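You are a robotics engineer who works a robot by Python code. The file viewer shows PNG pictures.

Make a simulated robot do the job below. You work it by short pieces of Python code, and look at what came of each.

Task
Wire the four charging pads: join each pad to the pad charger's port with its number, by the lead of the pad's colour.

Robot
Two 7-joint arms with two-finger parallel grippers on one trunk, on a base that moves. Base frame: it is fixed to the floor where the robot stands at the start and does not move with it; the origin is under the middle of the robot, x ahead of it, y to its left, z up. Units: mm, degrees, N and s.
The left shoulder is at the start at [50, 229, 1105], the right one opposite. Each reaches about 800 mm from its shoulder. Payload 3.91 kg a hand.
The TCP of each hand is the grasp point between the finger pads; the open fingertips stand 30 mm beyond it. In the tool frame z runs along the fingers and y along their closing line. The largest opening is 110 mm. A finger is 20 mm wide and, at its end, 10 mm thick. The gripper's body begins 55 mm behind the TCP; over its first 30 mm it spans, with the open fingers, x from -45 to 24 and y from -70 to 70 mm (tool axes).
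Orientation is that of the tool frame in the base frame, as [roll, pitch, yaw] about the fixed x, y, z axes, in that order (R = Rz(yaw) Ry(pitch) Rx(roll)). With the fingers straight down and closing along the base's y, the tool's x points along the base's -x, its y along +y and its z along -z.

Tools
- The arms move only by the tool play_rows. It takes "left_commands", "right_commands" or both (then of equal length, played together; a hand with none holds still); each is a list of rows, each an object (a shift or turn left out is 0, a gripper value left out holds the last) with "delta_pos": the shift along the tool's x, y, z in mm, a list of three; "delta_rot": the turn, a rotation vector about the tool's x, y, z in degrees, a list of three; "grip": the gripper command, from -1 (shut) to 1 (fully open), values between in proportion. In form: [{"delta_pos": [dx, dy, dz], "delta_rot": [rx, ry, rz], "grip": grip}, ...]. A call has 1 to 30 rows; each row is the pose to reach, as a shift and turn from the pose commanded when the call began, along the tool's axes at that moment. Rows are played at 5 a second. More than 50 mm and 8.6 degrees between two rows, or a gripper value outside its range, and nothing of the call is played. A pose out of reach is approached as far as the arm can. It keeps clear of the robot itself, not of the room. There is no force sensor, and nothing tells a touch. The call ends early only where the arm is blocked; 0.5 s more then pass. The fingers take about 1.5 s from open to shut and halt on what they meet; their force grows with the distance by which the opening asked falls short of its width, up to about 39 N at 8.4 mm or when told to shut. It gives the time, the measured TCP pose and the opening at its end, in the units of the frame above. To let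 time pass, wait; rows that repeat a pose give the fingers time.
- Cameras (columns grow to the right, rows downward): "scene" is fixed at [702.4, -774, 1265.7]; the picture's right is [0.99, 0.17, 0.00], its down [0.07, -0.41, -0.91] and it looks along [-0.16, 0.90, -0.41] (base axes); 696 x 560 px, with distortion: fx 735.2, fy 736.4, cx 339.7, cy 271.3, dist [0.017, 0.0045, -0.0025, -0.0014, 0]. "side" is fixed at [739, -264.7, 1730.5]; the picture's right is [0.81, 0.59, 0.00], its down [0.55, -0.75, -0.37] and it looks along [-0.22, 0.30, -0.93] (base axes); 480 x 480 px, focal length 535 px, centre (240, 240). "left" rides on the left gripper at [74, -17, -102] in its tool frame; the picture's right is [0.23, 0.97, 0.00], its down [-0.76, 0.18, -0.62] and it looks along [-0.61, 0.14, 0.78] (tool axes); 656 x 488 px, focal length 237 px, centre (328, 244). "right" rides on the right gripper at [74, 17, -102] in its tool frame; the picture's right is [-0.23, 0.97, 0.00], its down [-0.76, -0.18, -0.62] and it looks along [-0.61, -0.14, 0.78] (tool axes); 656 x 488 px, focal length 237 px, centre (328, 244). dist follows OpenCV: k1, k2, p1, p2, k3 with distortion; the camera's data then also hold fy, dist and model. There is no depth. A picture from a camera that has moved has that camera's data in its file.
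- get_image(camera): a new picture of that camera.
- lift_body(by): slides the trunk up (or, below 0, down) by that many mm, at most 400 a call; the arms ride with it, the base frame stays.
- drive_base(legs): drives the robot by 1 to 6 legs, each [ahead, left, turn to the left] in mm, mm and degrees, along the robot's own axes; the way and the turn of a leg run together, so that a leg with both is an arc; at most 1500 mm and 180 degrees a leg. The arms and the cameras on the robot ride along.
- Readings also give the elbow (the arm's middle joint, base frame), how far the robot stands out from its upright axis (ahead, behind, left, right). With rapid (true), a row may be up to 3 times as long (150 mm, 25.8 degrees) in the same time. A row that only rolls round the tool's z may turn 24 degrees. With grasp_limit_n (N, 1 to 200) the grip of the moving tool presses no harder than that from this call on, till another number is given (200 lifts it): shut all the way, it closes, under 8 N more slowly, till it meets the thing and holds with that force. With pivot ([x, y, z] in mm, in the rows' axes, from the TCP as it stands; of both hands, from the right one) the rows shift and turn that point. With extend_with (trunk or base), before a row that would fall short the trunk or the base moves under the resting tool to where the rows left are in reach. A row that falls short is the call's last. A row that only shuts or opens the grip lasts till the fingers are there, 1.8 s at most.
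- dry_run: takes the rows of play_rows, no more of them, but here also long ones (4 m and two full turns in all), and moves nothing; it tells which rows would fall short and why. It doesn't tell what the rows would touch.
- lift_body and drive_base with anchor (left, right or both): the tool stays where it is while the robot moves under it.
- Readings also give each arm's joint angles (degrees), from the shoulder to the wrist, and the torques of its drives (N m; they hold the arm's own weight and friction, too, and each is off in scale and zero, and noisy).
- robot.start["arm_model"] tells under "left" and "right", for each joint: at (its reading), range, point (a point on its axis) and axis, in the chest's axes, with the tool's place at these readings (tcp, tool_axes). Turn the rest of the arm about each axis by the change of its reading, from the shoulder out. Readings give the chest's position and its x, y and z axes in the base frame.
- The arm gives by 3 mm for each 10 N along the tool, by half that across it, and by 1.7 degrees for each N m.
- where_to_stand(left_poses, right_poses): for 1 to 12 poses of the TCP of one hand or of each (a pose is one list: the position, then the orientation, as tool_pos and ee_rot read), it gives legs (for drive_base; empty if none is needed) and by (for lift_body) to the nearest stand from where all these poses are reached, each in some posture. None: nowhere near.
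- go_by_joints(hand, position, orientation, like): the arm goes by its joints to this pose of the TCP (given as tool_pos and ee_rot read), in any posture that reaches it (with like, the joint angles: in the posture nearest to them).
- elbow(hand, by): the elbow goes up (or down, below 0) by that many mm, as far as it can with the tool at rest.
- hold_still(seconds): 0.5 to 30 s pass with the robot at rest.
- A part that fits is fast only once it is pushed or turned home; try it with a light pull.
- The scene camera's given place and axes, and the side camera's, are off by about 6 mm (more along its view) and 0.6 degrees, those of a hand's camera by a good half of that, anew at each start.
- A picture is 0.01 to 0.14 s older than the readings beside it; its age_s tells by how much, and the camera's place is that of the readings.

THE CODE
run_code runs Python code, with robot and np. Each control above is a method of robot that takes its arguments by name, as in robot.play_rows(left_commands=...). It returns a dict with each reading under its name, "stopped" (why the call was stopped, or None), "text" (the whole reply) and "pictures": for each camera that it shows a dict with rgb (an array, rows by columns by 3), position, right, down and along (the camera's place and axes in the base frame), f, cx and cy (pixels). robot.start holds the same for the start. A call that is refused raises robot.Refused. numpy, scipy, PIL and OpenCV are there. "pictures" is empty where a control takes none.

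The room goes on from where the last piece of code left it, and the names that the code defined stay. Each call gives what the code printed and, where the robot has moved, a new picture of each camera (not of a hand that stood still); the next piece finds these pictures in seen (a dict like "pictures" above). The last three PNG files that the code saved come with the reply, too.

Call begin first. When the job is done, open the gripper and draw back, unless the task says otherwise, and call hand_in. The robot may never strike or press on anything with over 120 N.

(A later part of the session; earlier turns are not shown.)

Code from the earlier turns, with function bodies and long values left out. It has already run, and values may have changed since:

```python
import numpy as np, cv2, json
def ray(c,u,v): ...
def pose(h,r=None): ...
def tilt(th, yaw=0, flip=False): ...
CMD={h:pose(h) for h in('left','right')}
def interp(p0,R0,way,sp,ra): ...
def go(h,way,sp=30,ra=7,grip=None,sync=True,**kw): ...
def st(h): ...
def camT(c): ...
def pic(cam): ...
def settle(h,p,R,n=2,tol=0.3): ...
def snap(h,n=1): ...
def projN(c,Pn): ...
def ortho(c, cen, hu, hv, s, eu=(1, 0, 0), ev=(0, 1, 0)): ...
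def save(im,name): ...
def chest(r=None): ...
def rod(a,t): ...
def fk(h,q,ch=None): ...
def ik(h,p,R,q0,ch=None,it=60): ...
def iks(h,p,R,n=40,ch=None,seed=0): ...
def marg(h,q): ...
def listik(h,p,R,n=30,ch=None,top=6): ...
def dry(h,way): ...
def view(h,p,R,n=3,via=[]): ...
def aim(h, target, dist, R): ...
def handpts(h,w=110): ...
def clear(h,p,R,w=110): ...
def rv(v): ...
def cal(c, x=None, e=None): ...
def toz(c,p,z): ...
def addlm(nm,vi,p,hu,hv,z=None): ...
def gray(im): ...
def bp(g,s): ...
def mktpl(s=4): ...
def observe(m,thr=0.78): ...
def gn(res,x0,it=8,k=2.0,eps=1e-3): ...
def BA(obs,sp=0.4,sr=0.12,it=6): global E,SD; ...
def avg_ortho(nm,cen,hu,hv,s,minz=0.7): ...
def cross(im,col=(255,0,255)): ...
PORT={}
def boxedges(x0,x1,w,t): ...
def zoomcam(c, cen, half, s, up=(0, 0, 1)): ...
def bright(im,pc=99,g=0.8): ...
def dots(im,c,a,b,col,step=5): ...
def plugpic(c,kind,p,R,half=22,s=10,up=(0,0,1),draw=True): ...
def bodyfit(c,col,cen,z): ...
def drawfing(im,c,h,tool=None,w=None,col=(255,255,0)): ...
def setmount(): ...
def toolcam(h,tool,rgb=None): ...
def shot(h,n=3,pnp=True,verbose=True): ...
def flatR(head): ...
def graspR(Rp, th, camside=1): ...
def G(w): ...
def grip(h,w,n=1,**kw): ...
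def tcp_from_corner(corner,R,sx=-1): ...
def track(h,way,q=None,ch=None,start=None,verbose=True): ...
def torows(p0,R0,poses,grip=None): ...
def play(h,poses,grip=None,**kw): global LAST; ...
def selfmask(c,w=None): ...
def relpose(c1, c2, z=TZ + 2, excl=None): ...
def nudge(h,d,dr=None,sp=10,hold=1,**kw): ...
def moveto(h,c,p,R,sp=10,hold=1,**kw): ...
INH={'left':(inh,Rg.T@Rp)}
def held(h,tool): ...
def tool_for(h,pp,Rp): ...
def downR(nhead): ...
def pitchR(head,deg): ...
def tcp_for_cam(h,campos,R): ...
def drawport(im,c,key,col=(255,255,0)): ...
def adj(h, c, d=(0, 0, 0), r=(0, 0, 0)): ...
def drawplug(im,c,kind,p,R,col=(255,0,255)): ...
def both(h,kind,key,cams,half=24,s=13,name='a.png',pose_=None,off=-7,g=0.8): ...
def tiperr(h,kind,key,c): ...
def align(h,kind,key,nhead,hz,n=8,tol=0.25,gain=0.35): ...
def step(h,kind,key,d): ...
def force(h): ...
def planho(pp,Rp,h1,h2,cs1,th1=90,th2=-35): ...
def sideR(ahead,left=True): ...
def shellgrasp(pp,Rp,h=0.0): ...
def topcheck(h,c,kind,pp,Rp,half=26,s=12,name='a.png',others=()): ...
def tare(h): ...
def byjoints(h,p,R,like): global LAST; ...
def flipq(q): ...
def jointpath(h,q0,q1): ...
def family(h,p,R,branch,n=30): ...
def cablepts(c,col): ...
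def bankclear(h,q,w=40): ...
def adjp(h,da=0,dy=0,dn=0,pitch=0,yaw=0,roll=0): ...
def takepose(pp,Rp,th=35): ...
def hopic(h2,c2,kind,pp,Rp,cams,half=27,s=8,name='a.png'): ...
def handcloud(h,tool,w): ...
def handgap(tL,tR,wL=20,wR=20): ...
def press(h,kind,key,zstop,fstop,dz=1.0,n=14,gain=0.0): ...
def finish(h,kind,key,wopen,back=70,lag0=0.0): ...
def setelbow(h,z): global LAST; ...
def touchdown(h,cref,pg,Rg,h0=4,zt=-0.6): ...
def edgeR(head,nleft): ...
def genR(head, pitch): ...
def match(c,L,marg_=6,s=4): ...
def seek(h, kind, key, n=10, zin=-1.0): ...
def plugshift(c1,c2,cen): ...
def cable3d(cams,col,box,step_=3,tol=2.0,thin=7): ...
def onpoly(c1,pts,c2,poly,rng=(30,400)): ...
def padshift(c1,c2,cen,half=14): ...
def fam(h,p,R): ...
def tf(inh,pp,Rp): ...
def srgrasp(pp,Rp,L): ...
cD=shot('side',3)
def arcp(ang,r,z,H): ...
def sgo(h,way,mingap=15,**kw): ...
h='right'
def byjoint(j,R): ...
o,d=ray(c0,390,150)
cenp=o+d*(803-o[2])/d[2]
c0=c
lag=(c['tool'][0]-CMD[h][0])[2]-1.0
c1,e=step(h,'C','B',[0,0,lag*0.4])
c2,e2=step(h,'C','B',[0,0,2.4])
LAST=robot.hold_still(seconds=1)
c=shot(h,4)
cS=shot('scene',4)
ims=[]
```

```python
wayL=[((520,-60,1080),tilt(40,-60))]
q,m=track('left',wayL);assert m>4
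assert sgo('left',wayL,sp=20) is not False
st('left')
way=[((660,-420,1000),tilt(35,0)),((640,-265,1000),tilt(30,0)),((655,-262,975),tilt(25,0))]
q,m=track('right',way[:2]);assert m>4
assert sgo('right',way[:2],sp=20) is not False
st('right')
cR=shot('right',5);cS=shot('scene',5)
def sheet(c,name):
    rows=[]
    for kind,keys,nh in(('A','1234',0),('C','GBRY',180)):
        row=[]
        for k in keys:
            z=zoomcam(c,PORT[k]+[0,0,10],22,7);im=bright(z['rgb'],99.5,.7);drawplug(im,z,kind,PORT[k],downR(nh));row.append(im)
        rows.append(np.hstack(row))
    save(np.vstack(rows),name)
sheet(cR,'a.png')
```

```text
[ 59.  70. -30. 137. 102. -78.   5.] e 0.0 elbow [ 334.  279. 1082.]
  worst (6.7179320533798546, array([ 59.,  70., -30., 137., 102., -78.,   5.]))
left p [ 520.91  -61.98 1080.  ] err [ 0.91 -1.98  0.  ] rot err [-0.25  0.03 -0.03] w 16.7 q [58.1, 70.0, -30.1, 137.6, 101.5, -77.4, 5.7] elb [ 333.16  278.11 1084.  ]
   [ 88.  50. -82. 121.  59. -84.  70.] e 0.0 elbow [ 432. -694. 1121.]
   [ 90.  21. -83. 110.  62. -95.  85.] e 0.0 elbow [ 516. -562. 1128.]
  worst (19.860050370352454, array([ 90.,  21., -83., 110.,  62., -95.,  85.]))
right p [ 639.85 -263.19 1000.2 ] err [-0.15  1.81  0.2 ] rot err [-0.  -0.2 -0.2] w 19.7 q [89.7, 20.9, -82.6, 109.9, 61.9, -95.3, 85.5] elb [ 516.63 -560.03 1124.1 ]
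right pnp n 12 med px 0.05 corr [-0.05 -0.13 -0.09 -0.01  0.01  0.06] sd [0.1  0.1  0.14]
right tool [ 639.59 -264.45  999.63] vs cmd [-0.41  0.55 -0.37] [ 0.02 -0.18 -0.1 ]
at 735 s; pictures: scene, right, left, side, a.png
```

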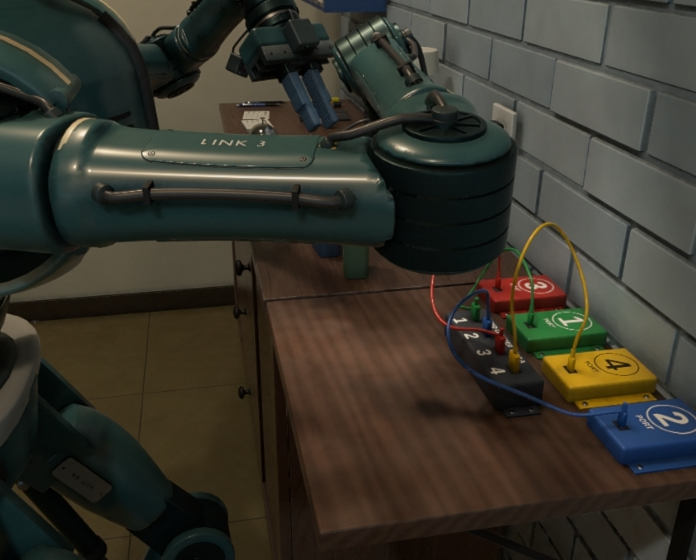

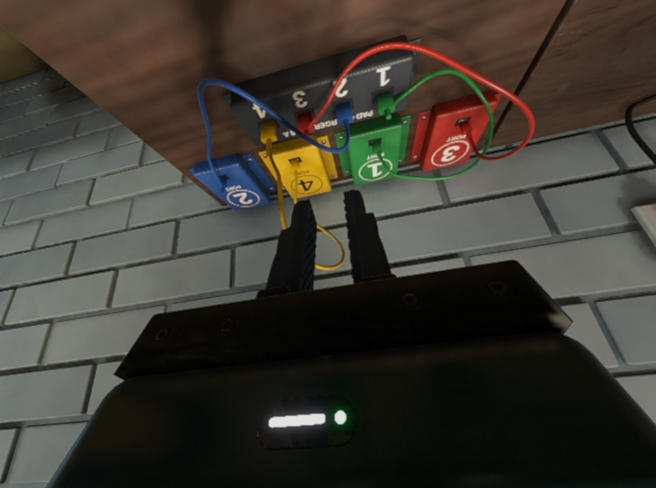

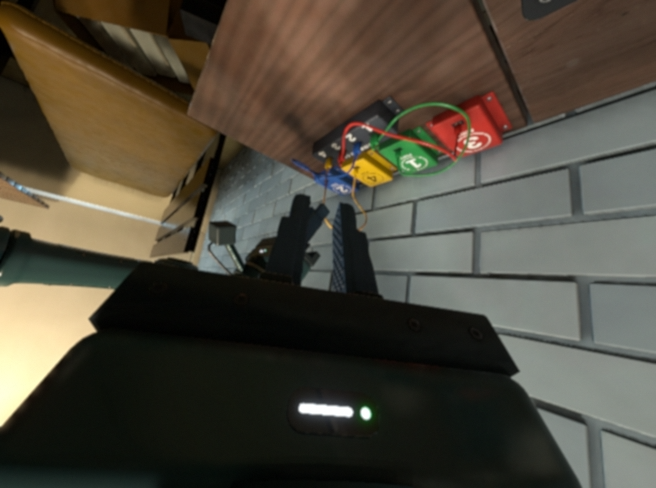

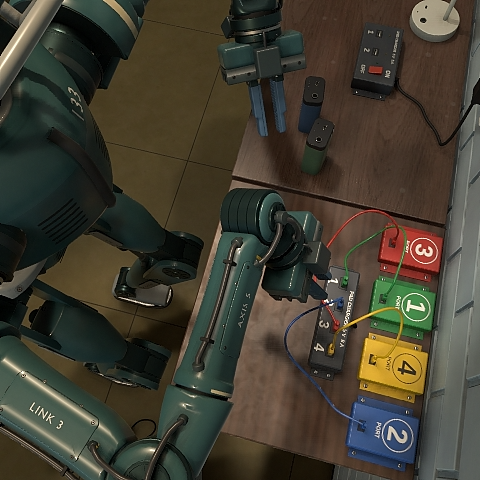

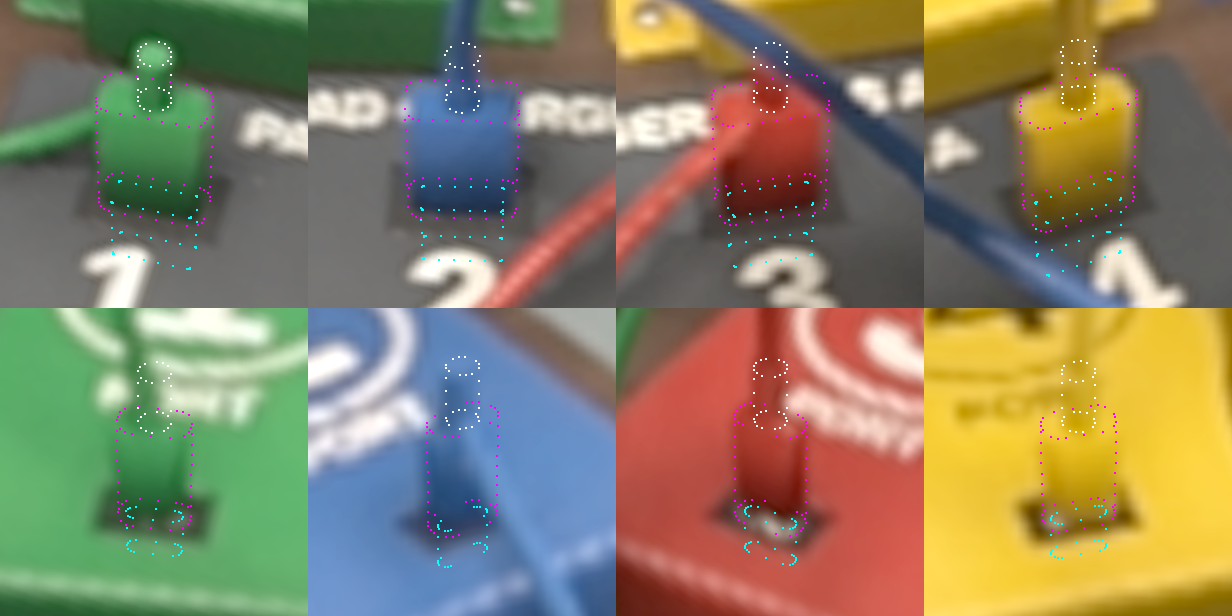

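```python
h='right'
Rv=tilt(48,8);pv=tcp_for_cam(h,(585,-160,960),Rv);print(pv,clear(h,pv,Rv,20))
way=[((660,-200,1005),tilt(38,5)),(pv,Rv)]
q,m=track(h,way);print(handgap(pose('left'),(pv,Rv)))
```

```text
[ 713.34 -158.35  946.79] wall 127, low(body) z 928, low(tips) z 919
   [ 91.  11. -85. 103.  54. -91.  84.] e 0.0 elbow [ 529. -510. 1131.]
   [ 85.   5. -94.  90.  37. -78.  85.] e 0.0 elbow [ 530. -475. 1098.]
  worst (20.890833833193795, array([ 90.,  18., -84., 108.,  59., -94.,  85.]))
49.0961921237992
at 735 s; pictures: none, as the robot has not moved
```

```python
assert sgo(h,way,sp=15) is not False
st(h)
cR=shot(h,10)
row=[];row2=[]
for k in 'RGY':
    z=zoomcam(cR,PORT[k]+[0,0,10],20,10);im=bright(z['rgb'],99.5,.8);row.append(im.copy());drawplug(im,z,'C',PORT[k],downR(180));drawport(im,z,k);row2.append(im)
save(np.vstack([np.hstack(row),np.hstack(row2)]),'a.png')
```

```text
right p [ 711.44 -160.16  945.6 ] err [-1.9  -1.81 -1.19] rot err [-0.01  0.1   0.2 ] w 19.7 q [85.1, 5.2, -94.3, 91.0, 37.3, -77.6, 85.0] elb [ 532.28 -476.14 1099.3 ]
right pnp n 2 med px 0.01 corr [ 0.29 -1.07  0.17  0.   -0.02 -0.06] sd [0.22 0.26 0.19]
right tool [ 712.04 -161.12  945.93] vs cmd [-1.3  -2.77 -0.86] [-0.09  0.24  0.21]
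at 738 s; pictures: scene, right, side, a.png
```

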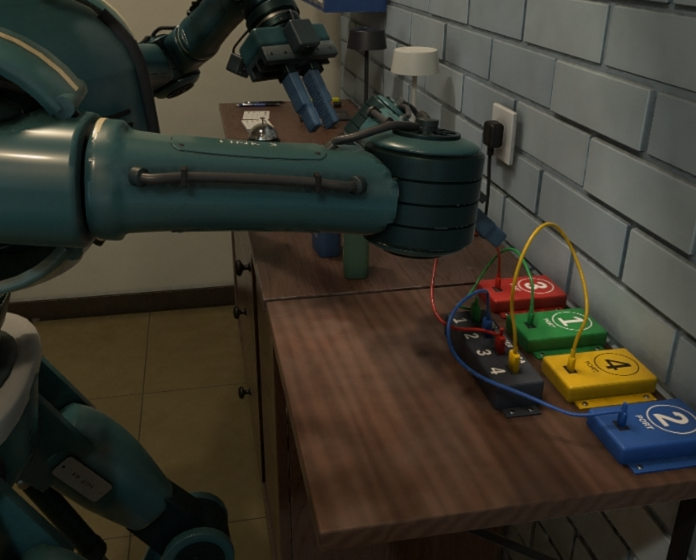

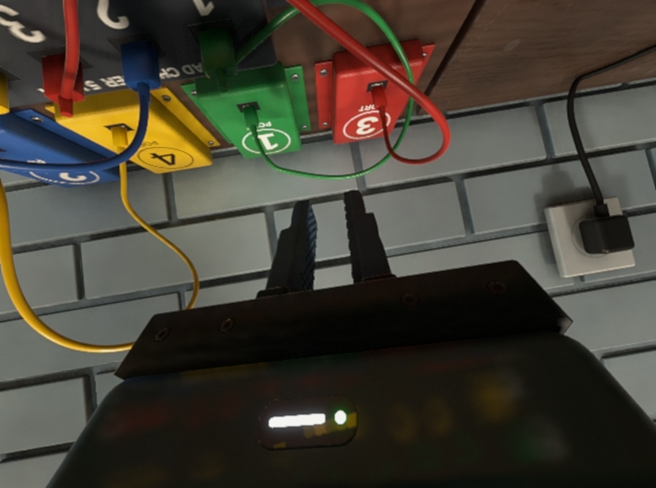

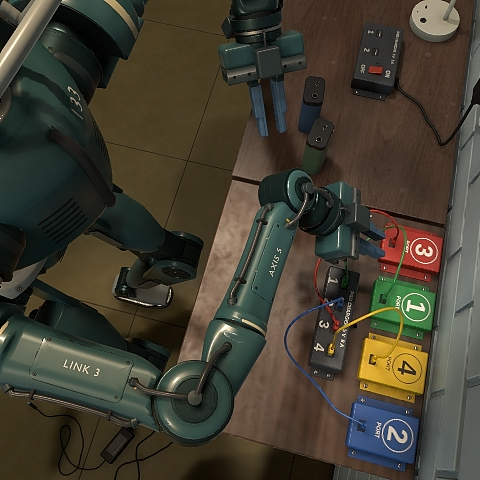

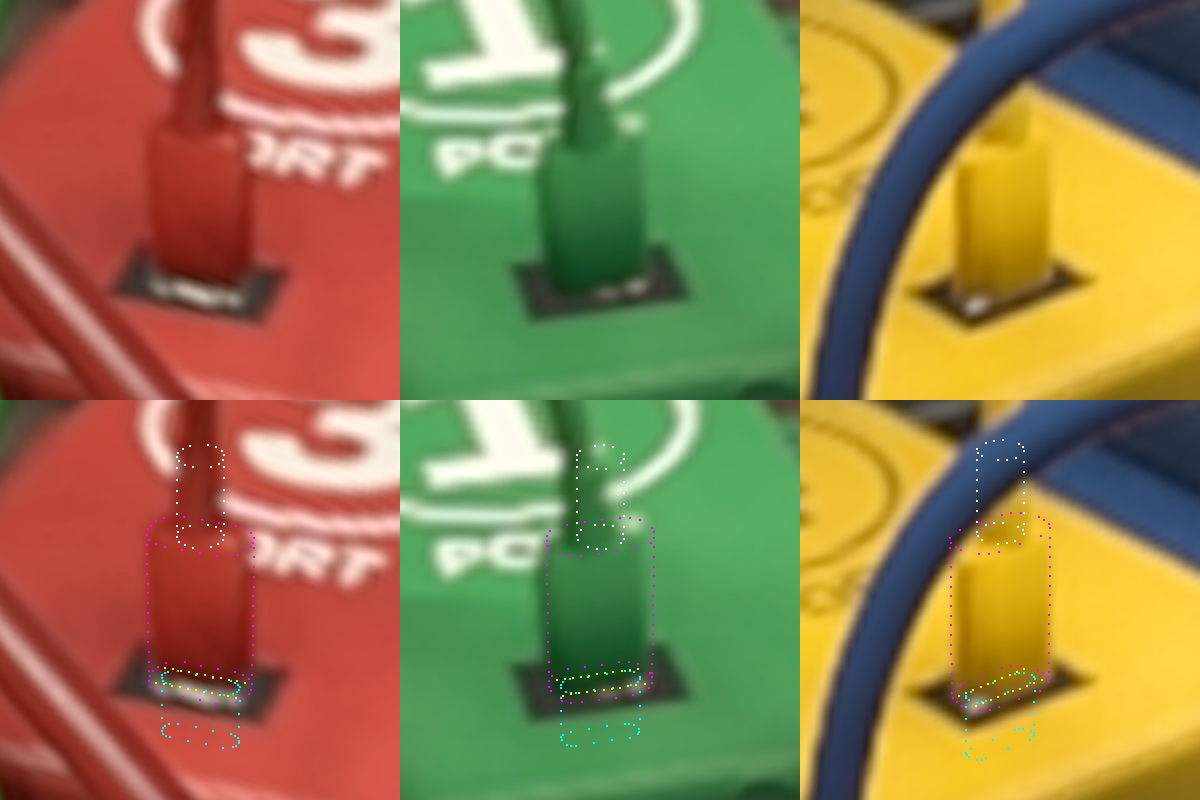

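```python
print('red')
polyR=[(385,140),(395,157),(420,162),(443,150),(447,130),(430,108),(400,82),(360,48),(320,15),(300,0)]
# the earlier picture from the left camera is blurred, so use the side camera taken before the hand came in
cam=cR
Pn=[]
import copy
old=cD  # side camera geometry
sidepoly=[(397,238),(399,226),(392,215),(380,211),(368,211),(355,215),(343,223),(333,234),(323,252),(317,275)]
P=onpoly(cR,polyR,cD,sidepoly,(60,320))
print('green')
polyG=[(262,150),(285,168),(320,177),(360,173),(392,150),(410,115),(410,80),(392,38),(365,8)]
sideG=[(385,298),(395,283),(402,260),(405,238),(401,228),(390,227),(375,234),(358,246),(346,260)]
P2=onpoly(cR,polyG,cD,sideG,(60,320))
ppR=PORT['R']+[0,0,1.1];RpR=downR(180)
Rg=graspR(RpR,35);pg=tcp_from_corner(ppR+RpR@[-15.3,0,-6.0],Rg);print(pg)
q,m=track('right',[(pg+[-15,-10,75],Rg),(pg,Rg)])
wayL=[((540,60,1100),tilt(35,-45)),((560,170,1110),tilt(30,-30))]
q,m=track('left',wayL);print(handgap(wayL[-1],(pg+[-15,-10,75],Rg)))
```

```text
red
(385, 140) [ 769.8  -102.72  870.5 ] 0.1
(395, 157) [ 669.39 -132.91  925.67] 0.2
(420, 162) [ 681.53 -118.62  924.76] 0.1
(443, 150) [706.52 -93.93 911.44] 0.4
(447, 130) [709.13 -88.05 899.72] 0.1
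(430, 108) [760.7  -66.55 855.41] 0.2
(400, 82) [ 669.01 -125.78  897.44] 0.2
(360, 48) [ 660.06 -140.89  889.57] 0.3
(320, 15) [ 655.82 -153.01  879.88] 0.2
(300, 0) [ 654.26 -158.73  875.36] 0.2
green
(262, 150) [ 689.07 -185.39  904.37] 0.2
(285, 168) [ 694.25 -176.9   912.3 ] 0.4
(320, 177) [ 703.08 -160.93  916.24] 0.3
(360, 173) [ 722.03 -136.64  910.93] 0.1
(392, 150) [ 747.43 -106.44  889.29] 0.1
(410, 115) [756.55 -84.8  860.74] 2.2
(410, 80) [788.19 -64.15 810.09] 0.1
(392, 38) [733.44 -96.94 818.77] 0.1
(365, 8) [ 715.02 -117.41  814.52] 0.1
[ 752.36 -100.49  857.67]
   [ 84. -11. -90.  62.  51. -79.  77.] e 0.0 elbow [ 521. -391. 1098.]
   [ 77. -16. -94.  50.  47. -70.  75.] e 0.0 elbow [ 507. -364. 1061.]
  worst (6.825905978866402, array([ 77., -16., -94.,  50.,  47., -70.,  75.]))
   [ 51.  92. -24. 127. 112. -76.  -5.] e 0.0 elbow [ 236.  301. 1145.]
   [ 49.  99. -25. 113. 111. -80.  -9.] e 0.0 elbow [ 208.  298. 1169.]
  worst (8.050613035059655, array([ 56.,  75., -27., 136., 104., -77.,   3.]))
206.50334739237678
at 738 s; pictures: none, as the robot has not moved
```

```python
way=[((680,-190,1010),tilt(38,5)),((630,-430,1030),tilt(35,10))]
q,m=track('right',way);assert m>4
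assert sgo('right',way,sp=20) is not False
st('right');assert pose('right')[0][1]<-400
h='left'
pre=pg+Rg@[0,0,-32]
way=[((620,-100,1050),tilt(35,-25)),(pre+[-5,-22,75],Rg)]
q,m=track(h,way+[(pre+[0,-22,0],Rg),(pre,Rg),(pg,Rg)]);assert m>4
assert sgo(h,way,sp=20,grip=G(19)) is not False
st(h)
c=shot(h,3)
```

```text
[ 91.   9. -86.  97.  54. -89.  81.] e 0.0 elbow [ 530. -498. 1136.]
   [ 91.  58. -79. 127.  68. -81.  60.] e 0.0 elbow [ 402. -720. 1135.]
  worst (16.81766399479646, array([ 91.,  58., -79., 127.,  68., -81.,  60.]))
right p [ 632.3  -430.81 1029.9 ] err [ 2.3  -0.81 -0.1 ] rot err [-0.16 -0.03  0.09] w 19.7 q [87.0, 56.8, -74.1, 126.6, 66.8, -83.4, 58.3] elb [ 405.26 -714.49 1122.3 ]
   [ 70.  45. -50. 127.  66. -95.  45.] e 0.0 elbow [ 446.  199. 1062.]
   [ 66.  30. -63. 103.  41. -92.  60.] e 0.0 elbow [ 483.  130. 1026.]
   [ 60.  30. -67.  99.  35. -83.  61.] e 0.0 elbow [469. 131. 995.]
   [ 59.  34. -66. 101.  36. -82.  59.] e 0.0 elbow [460. 147. 997.]
   [ 58.  32. -67.  95.  34. -77.  58.] e 0.0 elbow [461. 138. 989.]
  worst (7.523387518334857, array([ 60.,  65., -34., 136.,  93., -81.,  15.]))
left p [ 727.52 -120.16  961.  ] err [-1.48  2.32  2.11] rot err [ 0.  -0.1  0. ] w 18.6 q [66.7, 30.4, -62.2, 103.2, 41.5, -92.3, 59.7] elb [ 486.46  130.96 1026.8 ]
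left pnp n 3 med px 0.01 corr [ 1.16 -0.41  0.57 -0.08 -0.08  0.05] sd [0.32 0.21 0.25]
left tool [ 729.52 -120.95  961.97] vs cmd [0.52 1.53 3.08] [-0.05 -0.15  0.13]
at 745 s; pictures: scene, right, left, side
```

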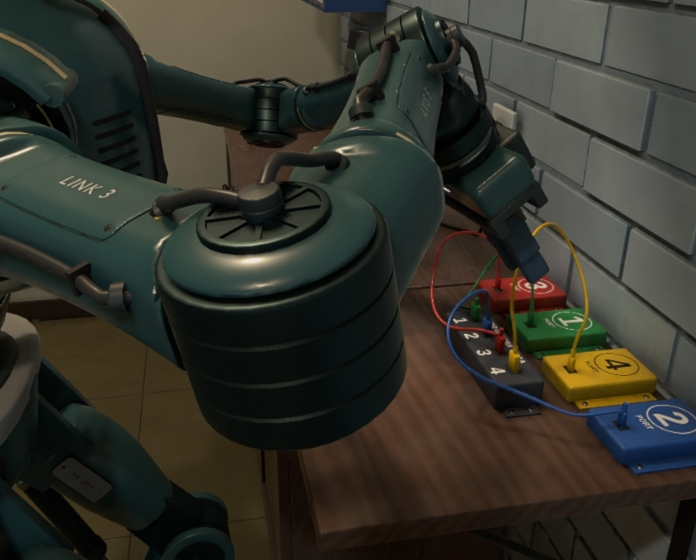

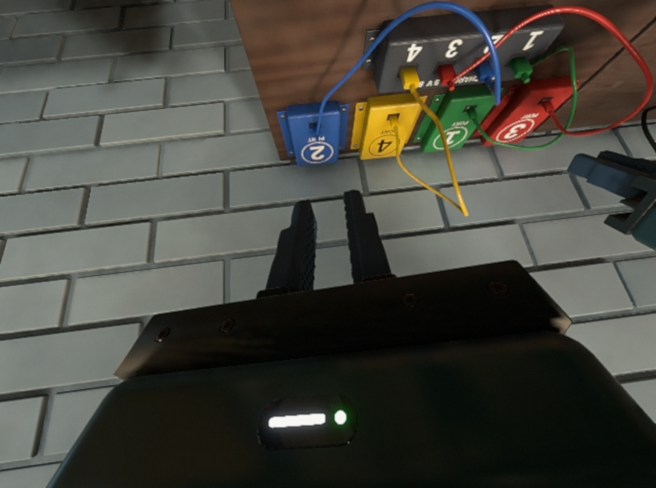

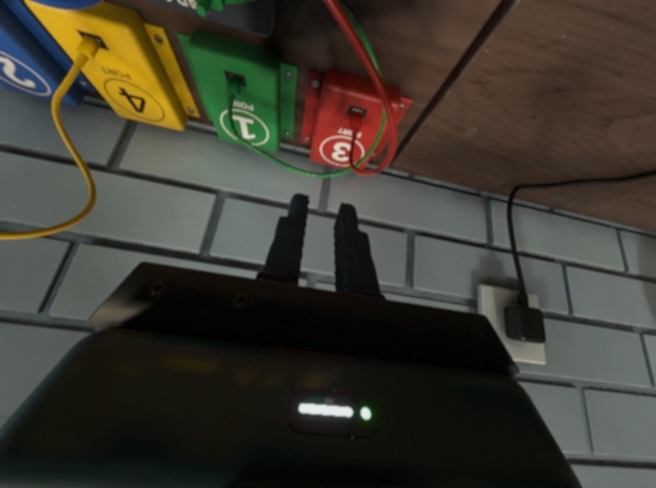

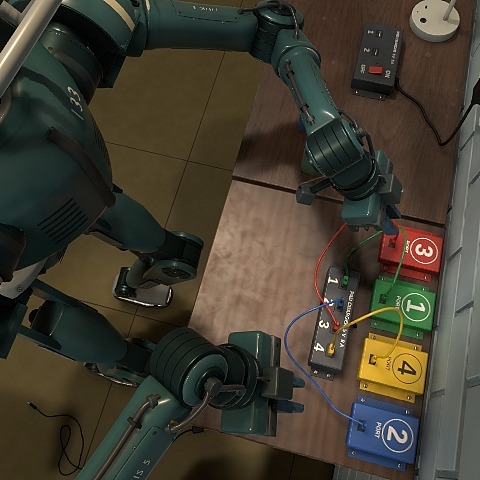

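```python
setelbow(h,1120)
assert sgo(h,[(pre+[0,-30,45],Rg),(pre+[0,-30,0],Rg)],sp=8) is not False
c=shot(h,2);moveto(h,c,pre,Rg,sp=5)
c=shot(h,4);cR=shot('right',3);print(c['tool'][0]-pre)
hopic(h,c,'C',ppR,RpR,[c,cR],half=40,s=7)
```

```text
left p [ 729.76 -121.03  961.3 ] err [0.76 1.46 2.41] rot err [-0.08 -0.2   0.04] w 18.6 q [85.8, 34.9, -86.1, 103.1, 53.9, -79.8, 71.0] elb [ 491.17  151.22 1107.8 ]
left pnp n 3 med px 0.02 corr [ 0.27  0.25  0.48 -0.03 -0.04 -0.04] sd [0.25 0.15 0.19]
left tool [ 734.84 -130.85  881.91] vs cmd [ 0.84 -0.36 -1.98] [-0.02 -0.13  0.03]
left pnp n 2 med px 0.01 corr [ 0.3   0.35  0.32 -0.05 -0.02  0.05] sd [0.34 0.15 0.23]
left tool [ 733.69 -101.34  886.17] vs cmd [ 0.53 -1.22  0.3 ] [0.04 0.1  0.1 ]
right pnp n 8 med px 0.04 corr [0.   0.25 0.48 0.01 0.08 0.02] sd [0.14 0.15 0.21]
right tool [ 632.05 -431.01 1030.32] vs cmd [ 2.05 -1.01  0.32] [-0.2   0.06  0.03]
[-0.31 -0.86  2.28]
at 752 s; pictures: scene, left, side, a.png
```

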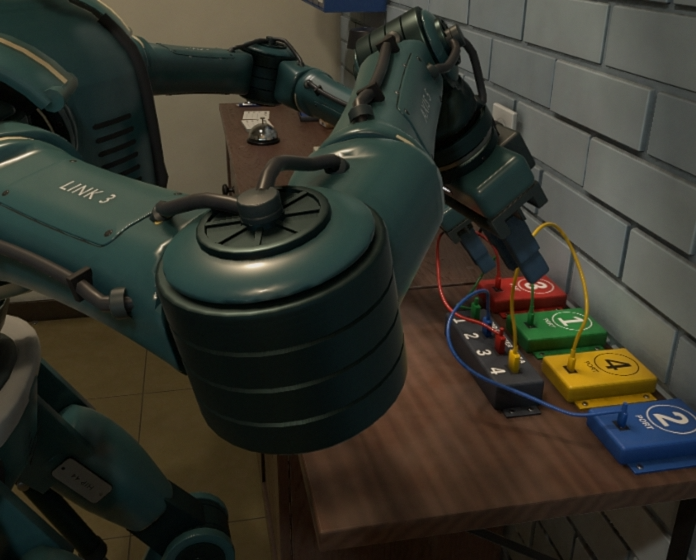

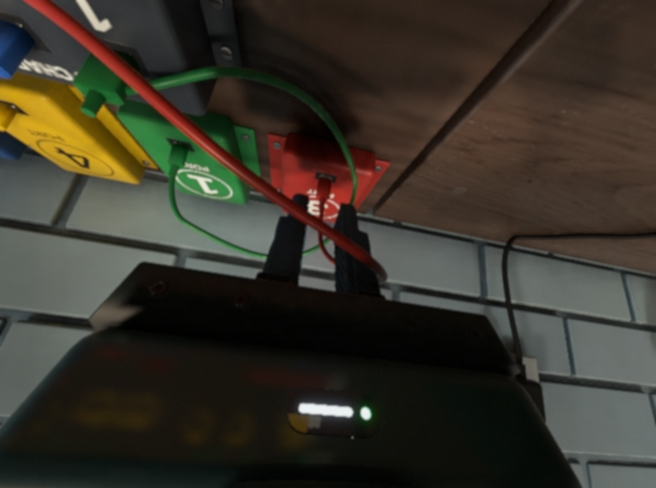

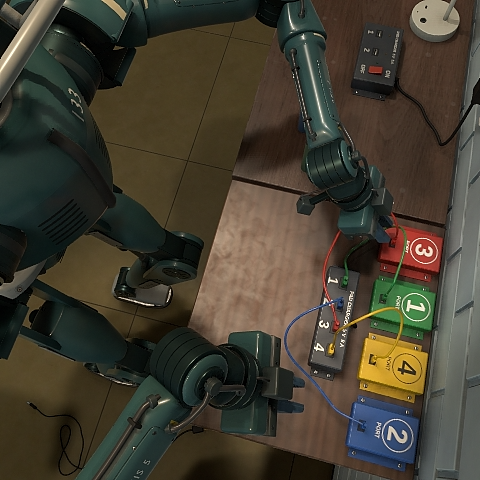

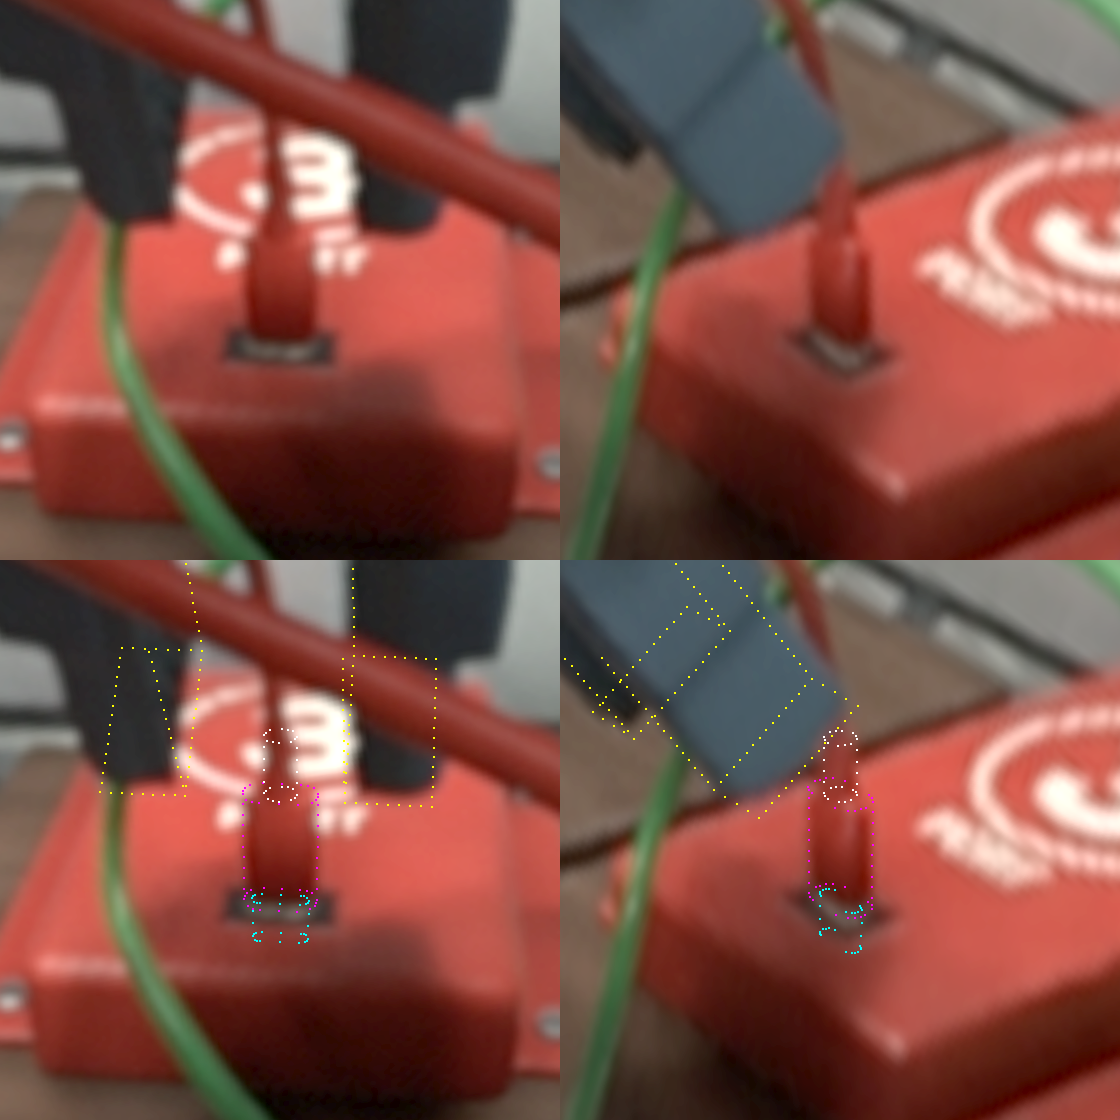

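```python
ppR=PORT['R']+[0,0,1.4];pg=tcp_from_corner(ppR+RpR@[-15.0,0,-6.0],Rg)
moveto(h,c,pg+Rg@[0,0,-10],Rg,sp=5)
c=shot(h,2);print(c['tool'][0]-pg)
e=c['tool'][0]-(pg+Rg@[0,0,-10])
nudge(h,Rg@[0,0,10]-0.6*e,sp=4)
c=shot(h,4);cR=shot('right',3);print(c['tool'][0]-pg)
hopic(h,c,'C',ppR,RpR,[c,cR],half=30,s=9)
```

```text
left pnp n 2 med px 0.02 corr [ 0.75 -0.63  0.7  -0.09 -0.03  0.09] sd [0.36 0.13 0.22]
left tool [ 746.69 -100.88  865.73] vs cmd [ 0.61 -1.61  0.17] [-0.04 -0.16  0.16]
[-5.66 -0.39  8.06]
left tool [751.91 -99.64 856.81] vs cmd [ 0.13 -0.61 -0.64] [ 0.02 -0.19  0.16]
right pnp n 9 med px 0.03 corr [-0.18  0.2   0.63  0.04  0.06  0.04] sd [0.13 0.14 0.17]
right tool [ 631.91 -431.08 1030.52] vs cmd [ 1.91 -1.08  0.52] [-0.21  0.08  0.03]
[-0.45  0.85 -0.86]
at 760 s; pictures: scene, left, side, a.png
```

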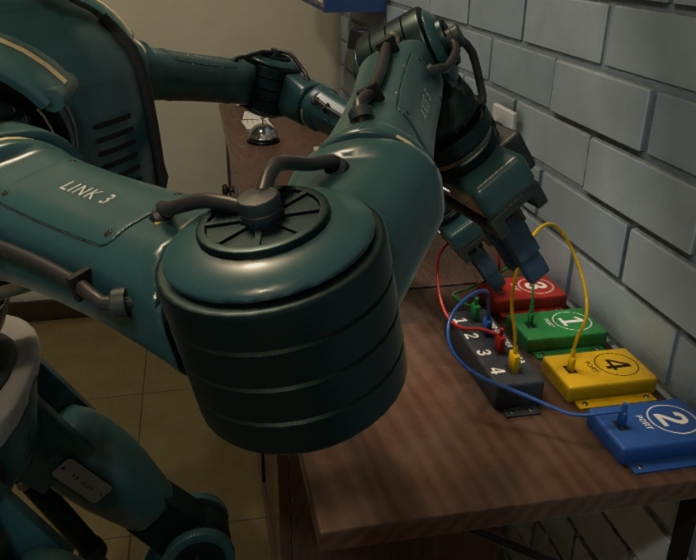

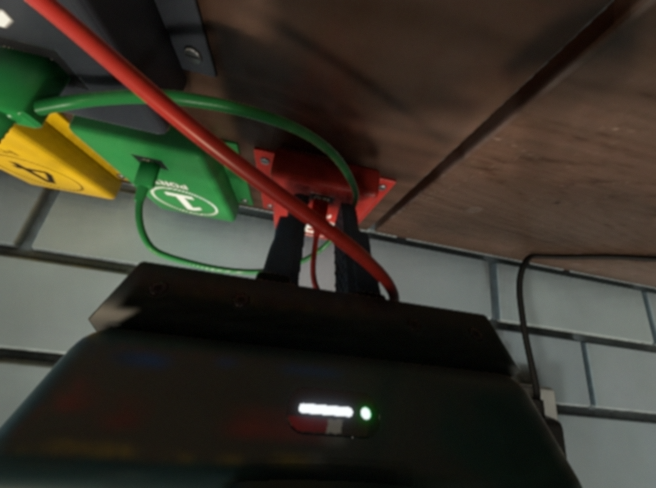

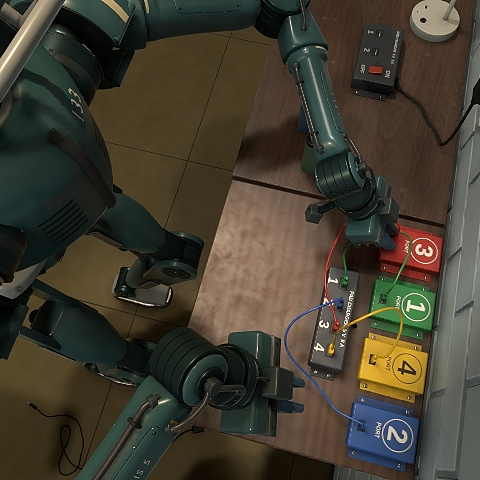

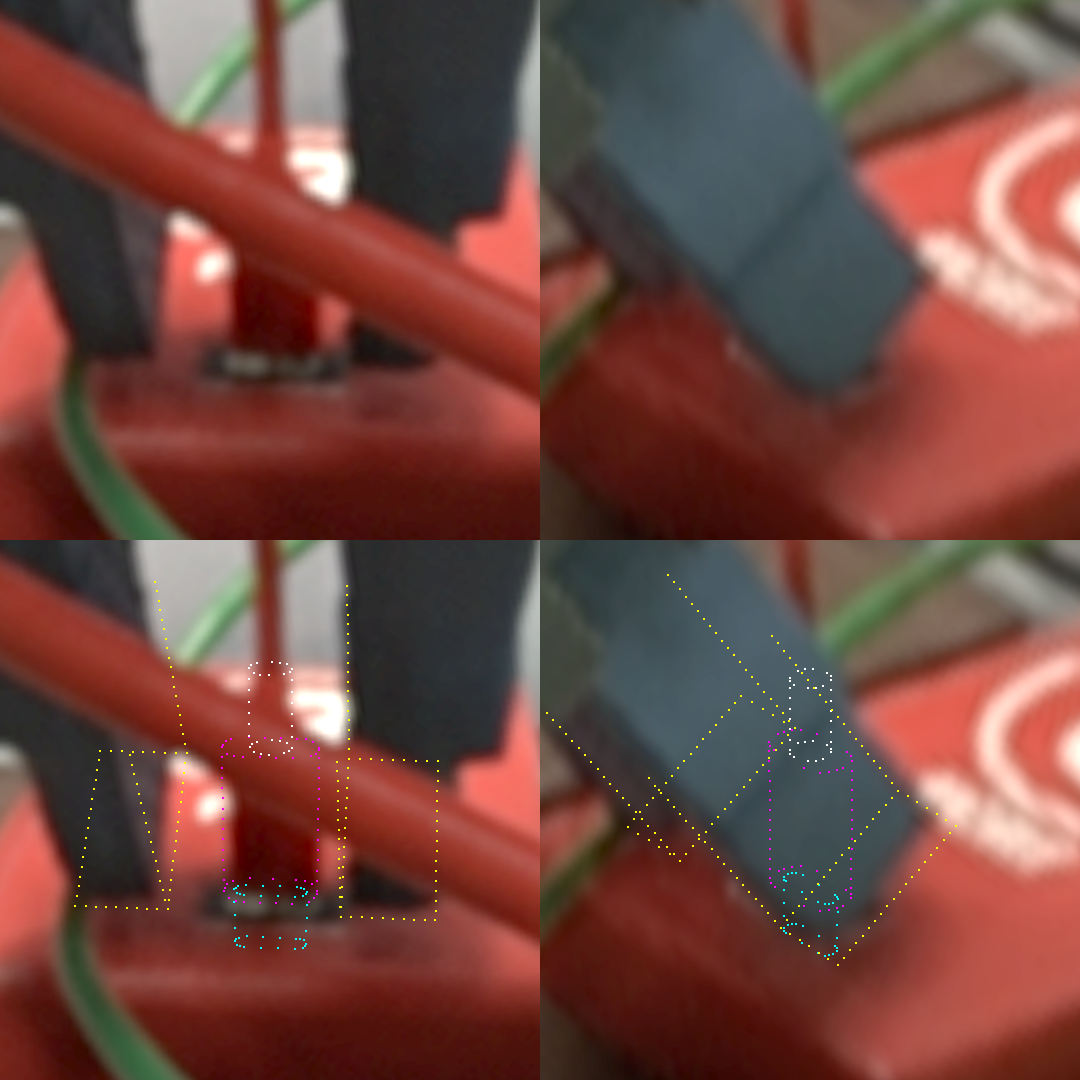

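```python
nudge(h,[0.3,-1.2,1.0],sp=3)
c=shot(h,3);print(c['tool'][0]-pg)
tare(h)
grip(h,14,1);grip(h,0,2);print('w',LAST[h+'_width'],force(h).round(1))
c0=shot(h,4)
pt,Rt=c0['tool'];INH[h]=(Rt.T@(ppR-pt),Rg.T@RpR);print(INH[h][0])
o,d=ray(c0,385,187);cenp=o+d*(803-o[2])/d[2];print(cenp)
assert LAST[h+'_width']>8
for i in range(9):
    c,e=step(h,'C','R',[0,0,-1.3]);print('   pad shift',padshift(c0,c,cenp,10))
    if force(h)[2]>16.5: break
both(h,'C','R',[c0,c],half=20,s=11,off=-2)
```

```text
left tool [ 750.52 -100.42  857.6 ] vs cmd [-1.56 -0.19 -0.85] [ 0.08 -0.29  0.19]
[-1.84  0.06 -0.07]
w 10.1 [-0.4  0.5  0.1]
left tool [ 750.48 -100.38  857.78] vs cmd [-1.6  -0.15 -0.68] [ 0.14 -0.3   0.22]
[ 2.33 -0.21 39.99]
[771.32 -56.26 803.  ]
cmd [ 0.   0.  -1.3] tip-port [ 0.07  0.   -5.33] lag [-1.52 -0.17  0.62] nlm 0 w 10.1 F [-2.5  1.   1.9]
   pad shift [0.01 0.03]
cmd [ 0.   0.  -1.3] tip-port [ 0.1  -0.06 -5.3 ] lag [-1.54 -0.24  1.93] nlm 0 w 10.1 F [-3.7  1.3  3.9]
   pad shift [-0.02  0.03]
cmd [ 0.   0.  -1.3] tip-port [ 0.58  0.05 -4.35] lag [-0.97 -0.27  4.23] nlm 0 w 10.1 F [-4.2  2.5  5. ]
   pad shift [-0.2   0.09]
cmd [ 0.   0.  -1.3] tip-port [ 1.37 -0.51 -5.38] lag [-0.32 -0.8   4.42] nlm 0 w 10.1 F [-7.1  2.8  9.3]
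   pad shift [-0.49  0.16]
cmd [ 0.   0.  -1.3] tip-port [ 0.86 -0.8  -5.77] lag [-0.91 -1.05  5.29] nlm 0 w 10.1 F [-5.7  2.7 10.2]
   pad shift [-0.56  0.18]
cmd [ 0.   0.  -1.3] tip-port [ 0.69 -0.81 -5.8 ] lag [-1.21 -1.03  6.49] nlm 0 w 10.1 F [-5.6  2.7 11.2]
   pad shift [-0.55 -0.14]
cmd [ 0.   0.  -1.3] tip-port [ 0.92  0.06 -6.69] lag [-1.02 -0.08  6.87] nlm 0 w 10.1 F [-5.7  2.  11.4]
   pad shift [-0.57 -1.14]
cmd [ 0.   0.  -1.3] tip-port [ 0.86 -0.69 -7.31] lag [-1.08 -0.91  7.56] nlm 0 w 10.1 F [-5.8  2.7 12.5]
   pad shift [-0.64 -1.51]
cmd [ 0.   0.  -1.3] tip-port [ 1.25 -0.2  -7.03] lag [-0.96 -0.38  8.99] nlm 0 w 10.1 F [-5.9  3.1 15.5]
   pad shift [-0.81 -1.5 ]
tip - port [ 0.05  0.01 -5.3 ] axis [0.007, 0.002, -1.0] n [-1.0, -0.002, -0.007]
at 770 s; pictures: scene, left, side, a.png
```

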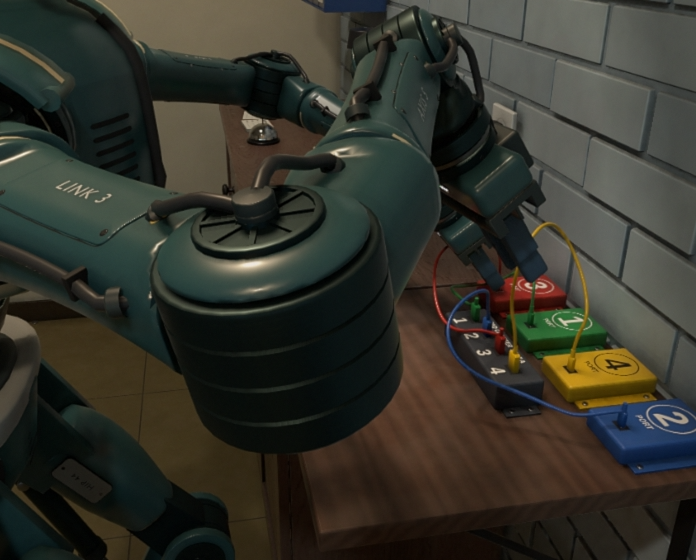

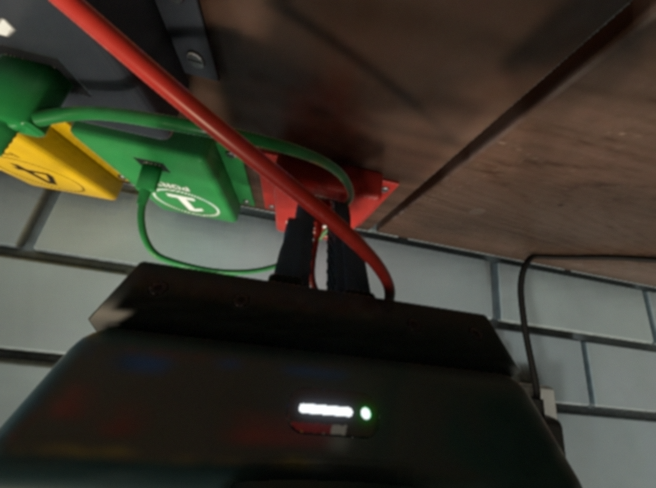

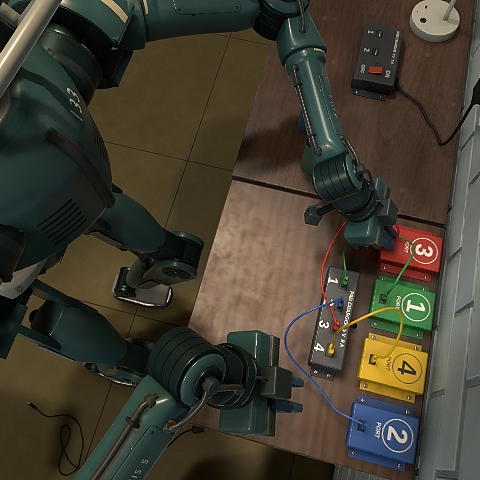

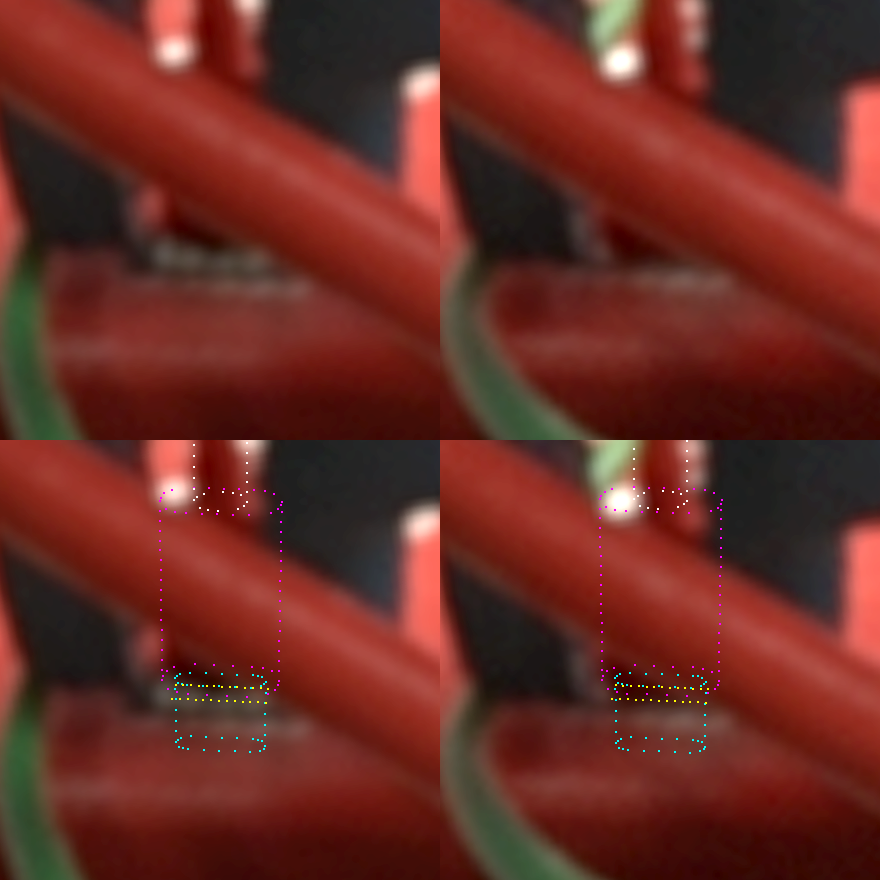

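```python
for i in range(3):
    c,e=step(h,'C','R',[0,0,-1.2]);print('   pad shift',padshift(c0,c,cenp,10))
    if force(h)[2]>18: break
lag=(c['tool'][0]-CMD[h][0])[2]+0.3
c1,e=step(h,'C','R',[0,0,lag*0.6]);c1,e=step(h,'C','R',[0,0,lag*0.4]);print('unloaded',padshift(c0,c1,cenp,10))
c2,e2=step(h,'C','R',[0,0,2.0]);print('pull',padshift(c0,c2,cenp,10))
```

```text
cmd [ 0.   0.  -1.2] tip-port [ 1.27 -0.17 -7.06] lag [-0.95 -0.37 10.16] nlm 0 w 10.1 F [-6.   3.3 15.8]
   pad shift [-0.86 -1.49]
cmd [ 0.   0.  -1.2] tip-port [ 1.71 -0.53 -6.31] lag [-0.57 -0.61 12.07] nlm 0 w 10.1 F [-6.6  2.7 18.2]
   pad shift [-1.16 -1.46]
cmd [0.   0.   7.42] tip-port [ 1.64 -0.79 -8.27] lag [-0.13 -0.86  2.97] nlm 0 w 10.1 F [-5.3  1.2  8.5]
cmd [0.   0.   4.95] tip-port [ 2.1  -1.06 -7.17] lag [ 0.45 -1.18 -0.82] nlm 0 w 10.1 F [ 0.2  0.1 -0.6]
unloaded [-0.93 -1.44]
cmd [0. 0. 2.] tip-port [ 1.78 -0.43 -7.73] lag [ 0.58 -0.55 -3.16] nlm 0 w 10.1 F [ 0.3 -1.1 -9.5]
pull [-1.02 -1.2 ]
at 773 s; pictures: scene, side
```

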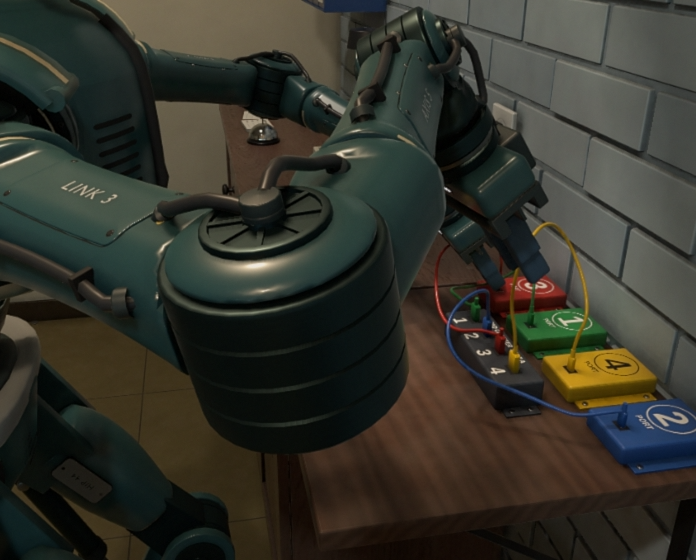

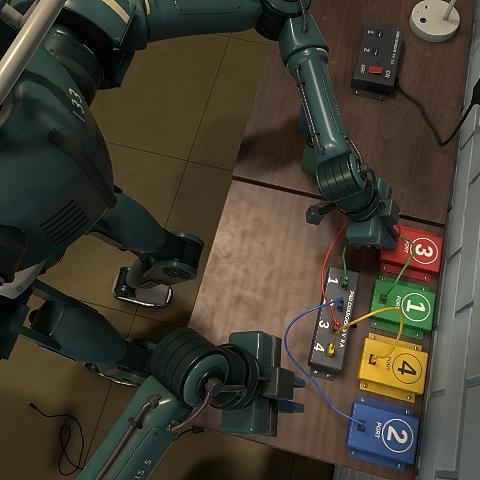

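```python
c,e=step(h,'C','R',[0,0,-5]);c,e=step(h,'C','R',[0,0,-5.5]);print('press',padshift(c0,c,cenp,10))
c,e=step(h,'C','R',[0,0,4.5]);c,e=step(h,'C','R',[0,0,3.5]);print('rest',padshift(c0,c,cenp,10))
grip(h,19,2)
nudge(h,Rg@[0,0,-16],sp=4);nudge(h,Rg@[0,0,-18],sp=6)
c=shot(h,5);cR=shot('right',5)
ims=[]
for k in(c,cR):
    z=zoomcam(k,PORT['R']+[0,0,8],22,11);im=bright(z['rgb'],99.5,.7);im2=im.copy();drawplug(im2,z,'C',PORT['R'],downR(180));ims.append(np.vstack([im,im2]))
save(np.hstack(ims),'a.png')
```

```text
cmd [ 0.  0. -5.] tip-port [ 1.69 -0.41 -7.1 ] lag [ 0.13 -0.69  2.3 ] nlm 0 w 10.1 F [-3.2  1.4 -0.8]
cmd [ 0.   0.  -5.5] tip-port [ 1.63 -0.71 -6.57] lag [-0.38 -0.83  8.08] nlm 0 w 10.1 F [-4.6  2.1  7.8]
press [-0.97 -1.03]
cmd [0.  0.  4.5] tip-port [ 2.07 -1.04 -7.8 ] lag [ 0.4  -1.23  2.53] nlm 0 w 10.1 F [-2.4  0.3 -1. ]
cmd [0.  0.  3.5] tip-port [ 1.27 -0.36 -7.31] lag [ 0.14 -0.31 -0.19] nlm 0 w 10.1 F [-4.8 -0.9 -4.4]
rest [-0.93 -1.05]
left pnp n 2 med px 0.01 corr [ 0.08 -0.96  0.26 -0.04 -0.01  0.  ] sd [0.33 0.15 0.23]
left tool [ 734.12 -101.53  882.86] vs cmd [ 1.55 -1.3  -1.21] [-0.21 -0.08  0.01]
right pnp n 8 med px 0.04 corr [ 0.13 -0.29 -0.16  0.1   0.05  0.09] sd [0.14 0.15 0.21]
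right tool [ 632.03 -431.02 1030.52] vs cmd [ 2.03 -1.02  0.52] [-0.23  0.1   0.03]
at 779 s; pictures: scene, left, side, a.png
```

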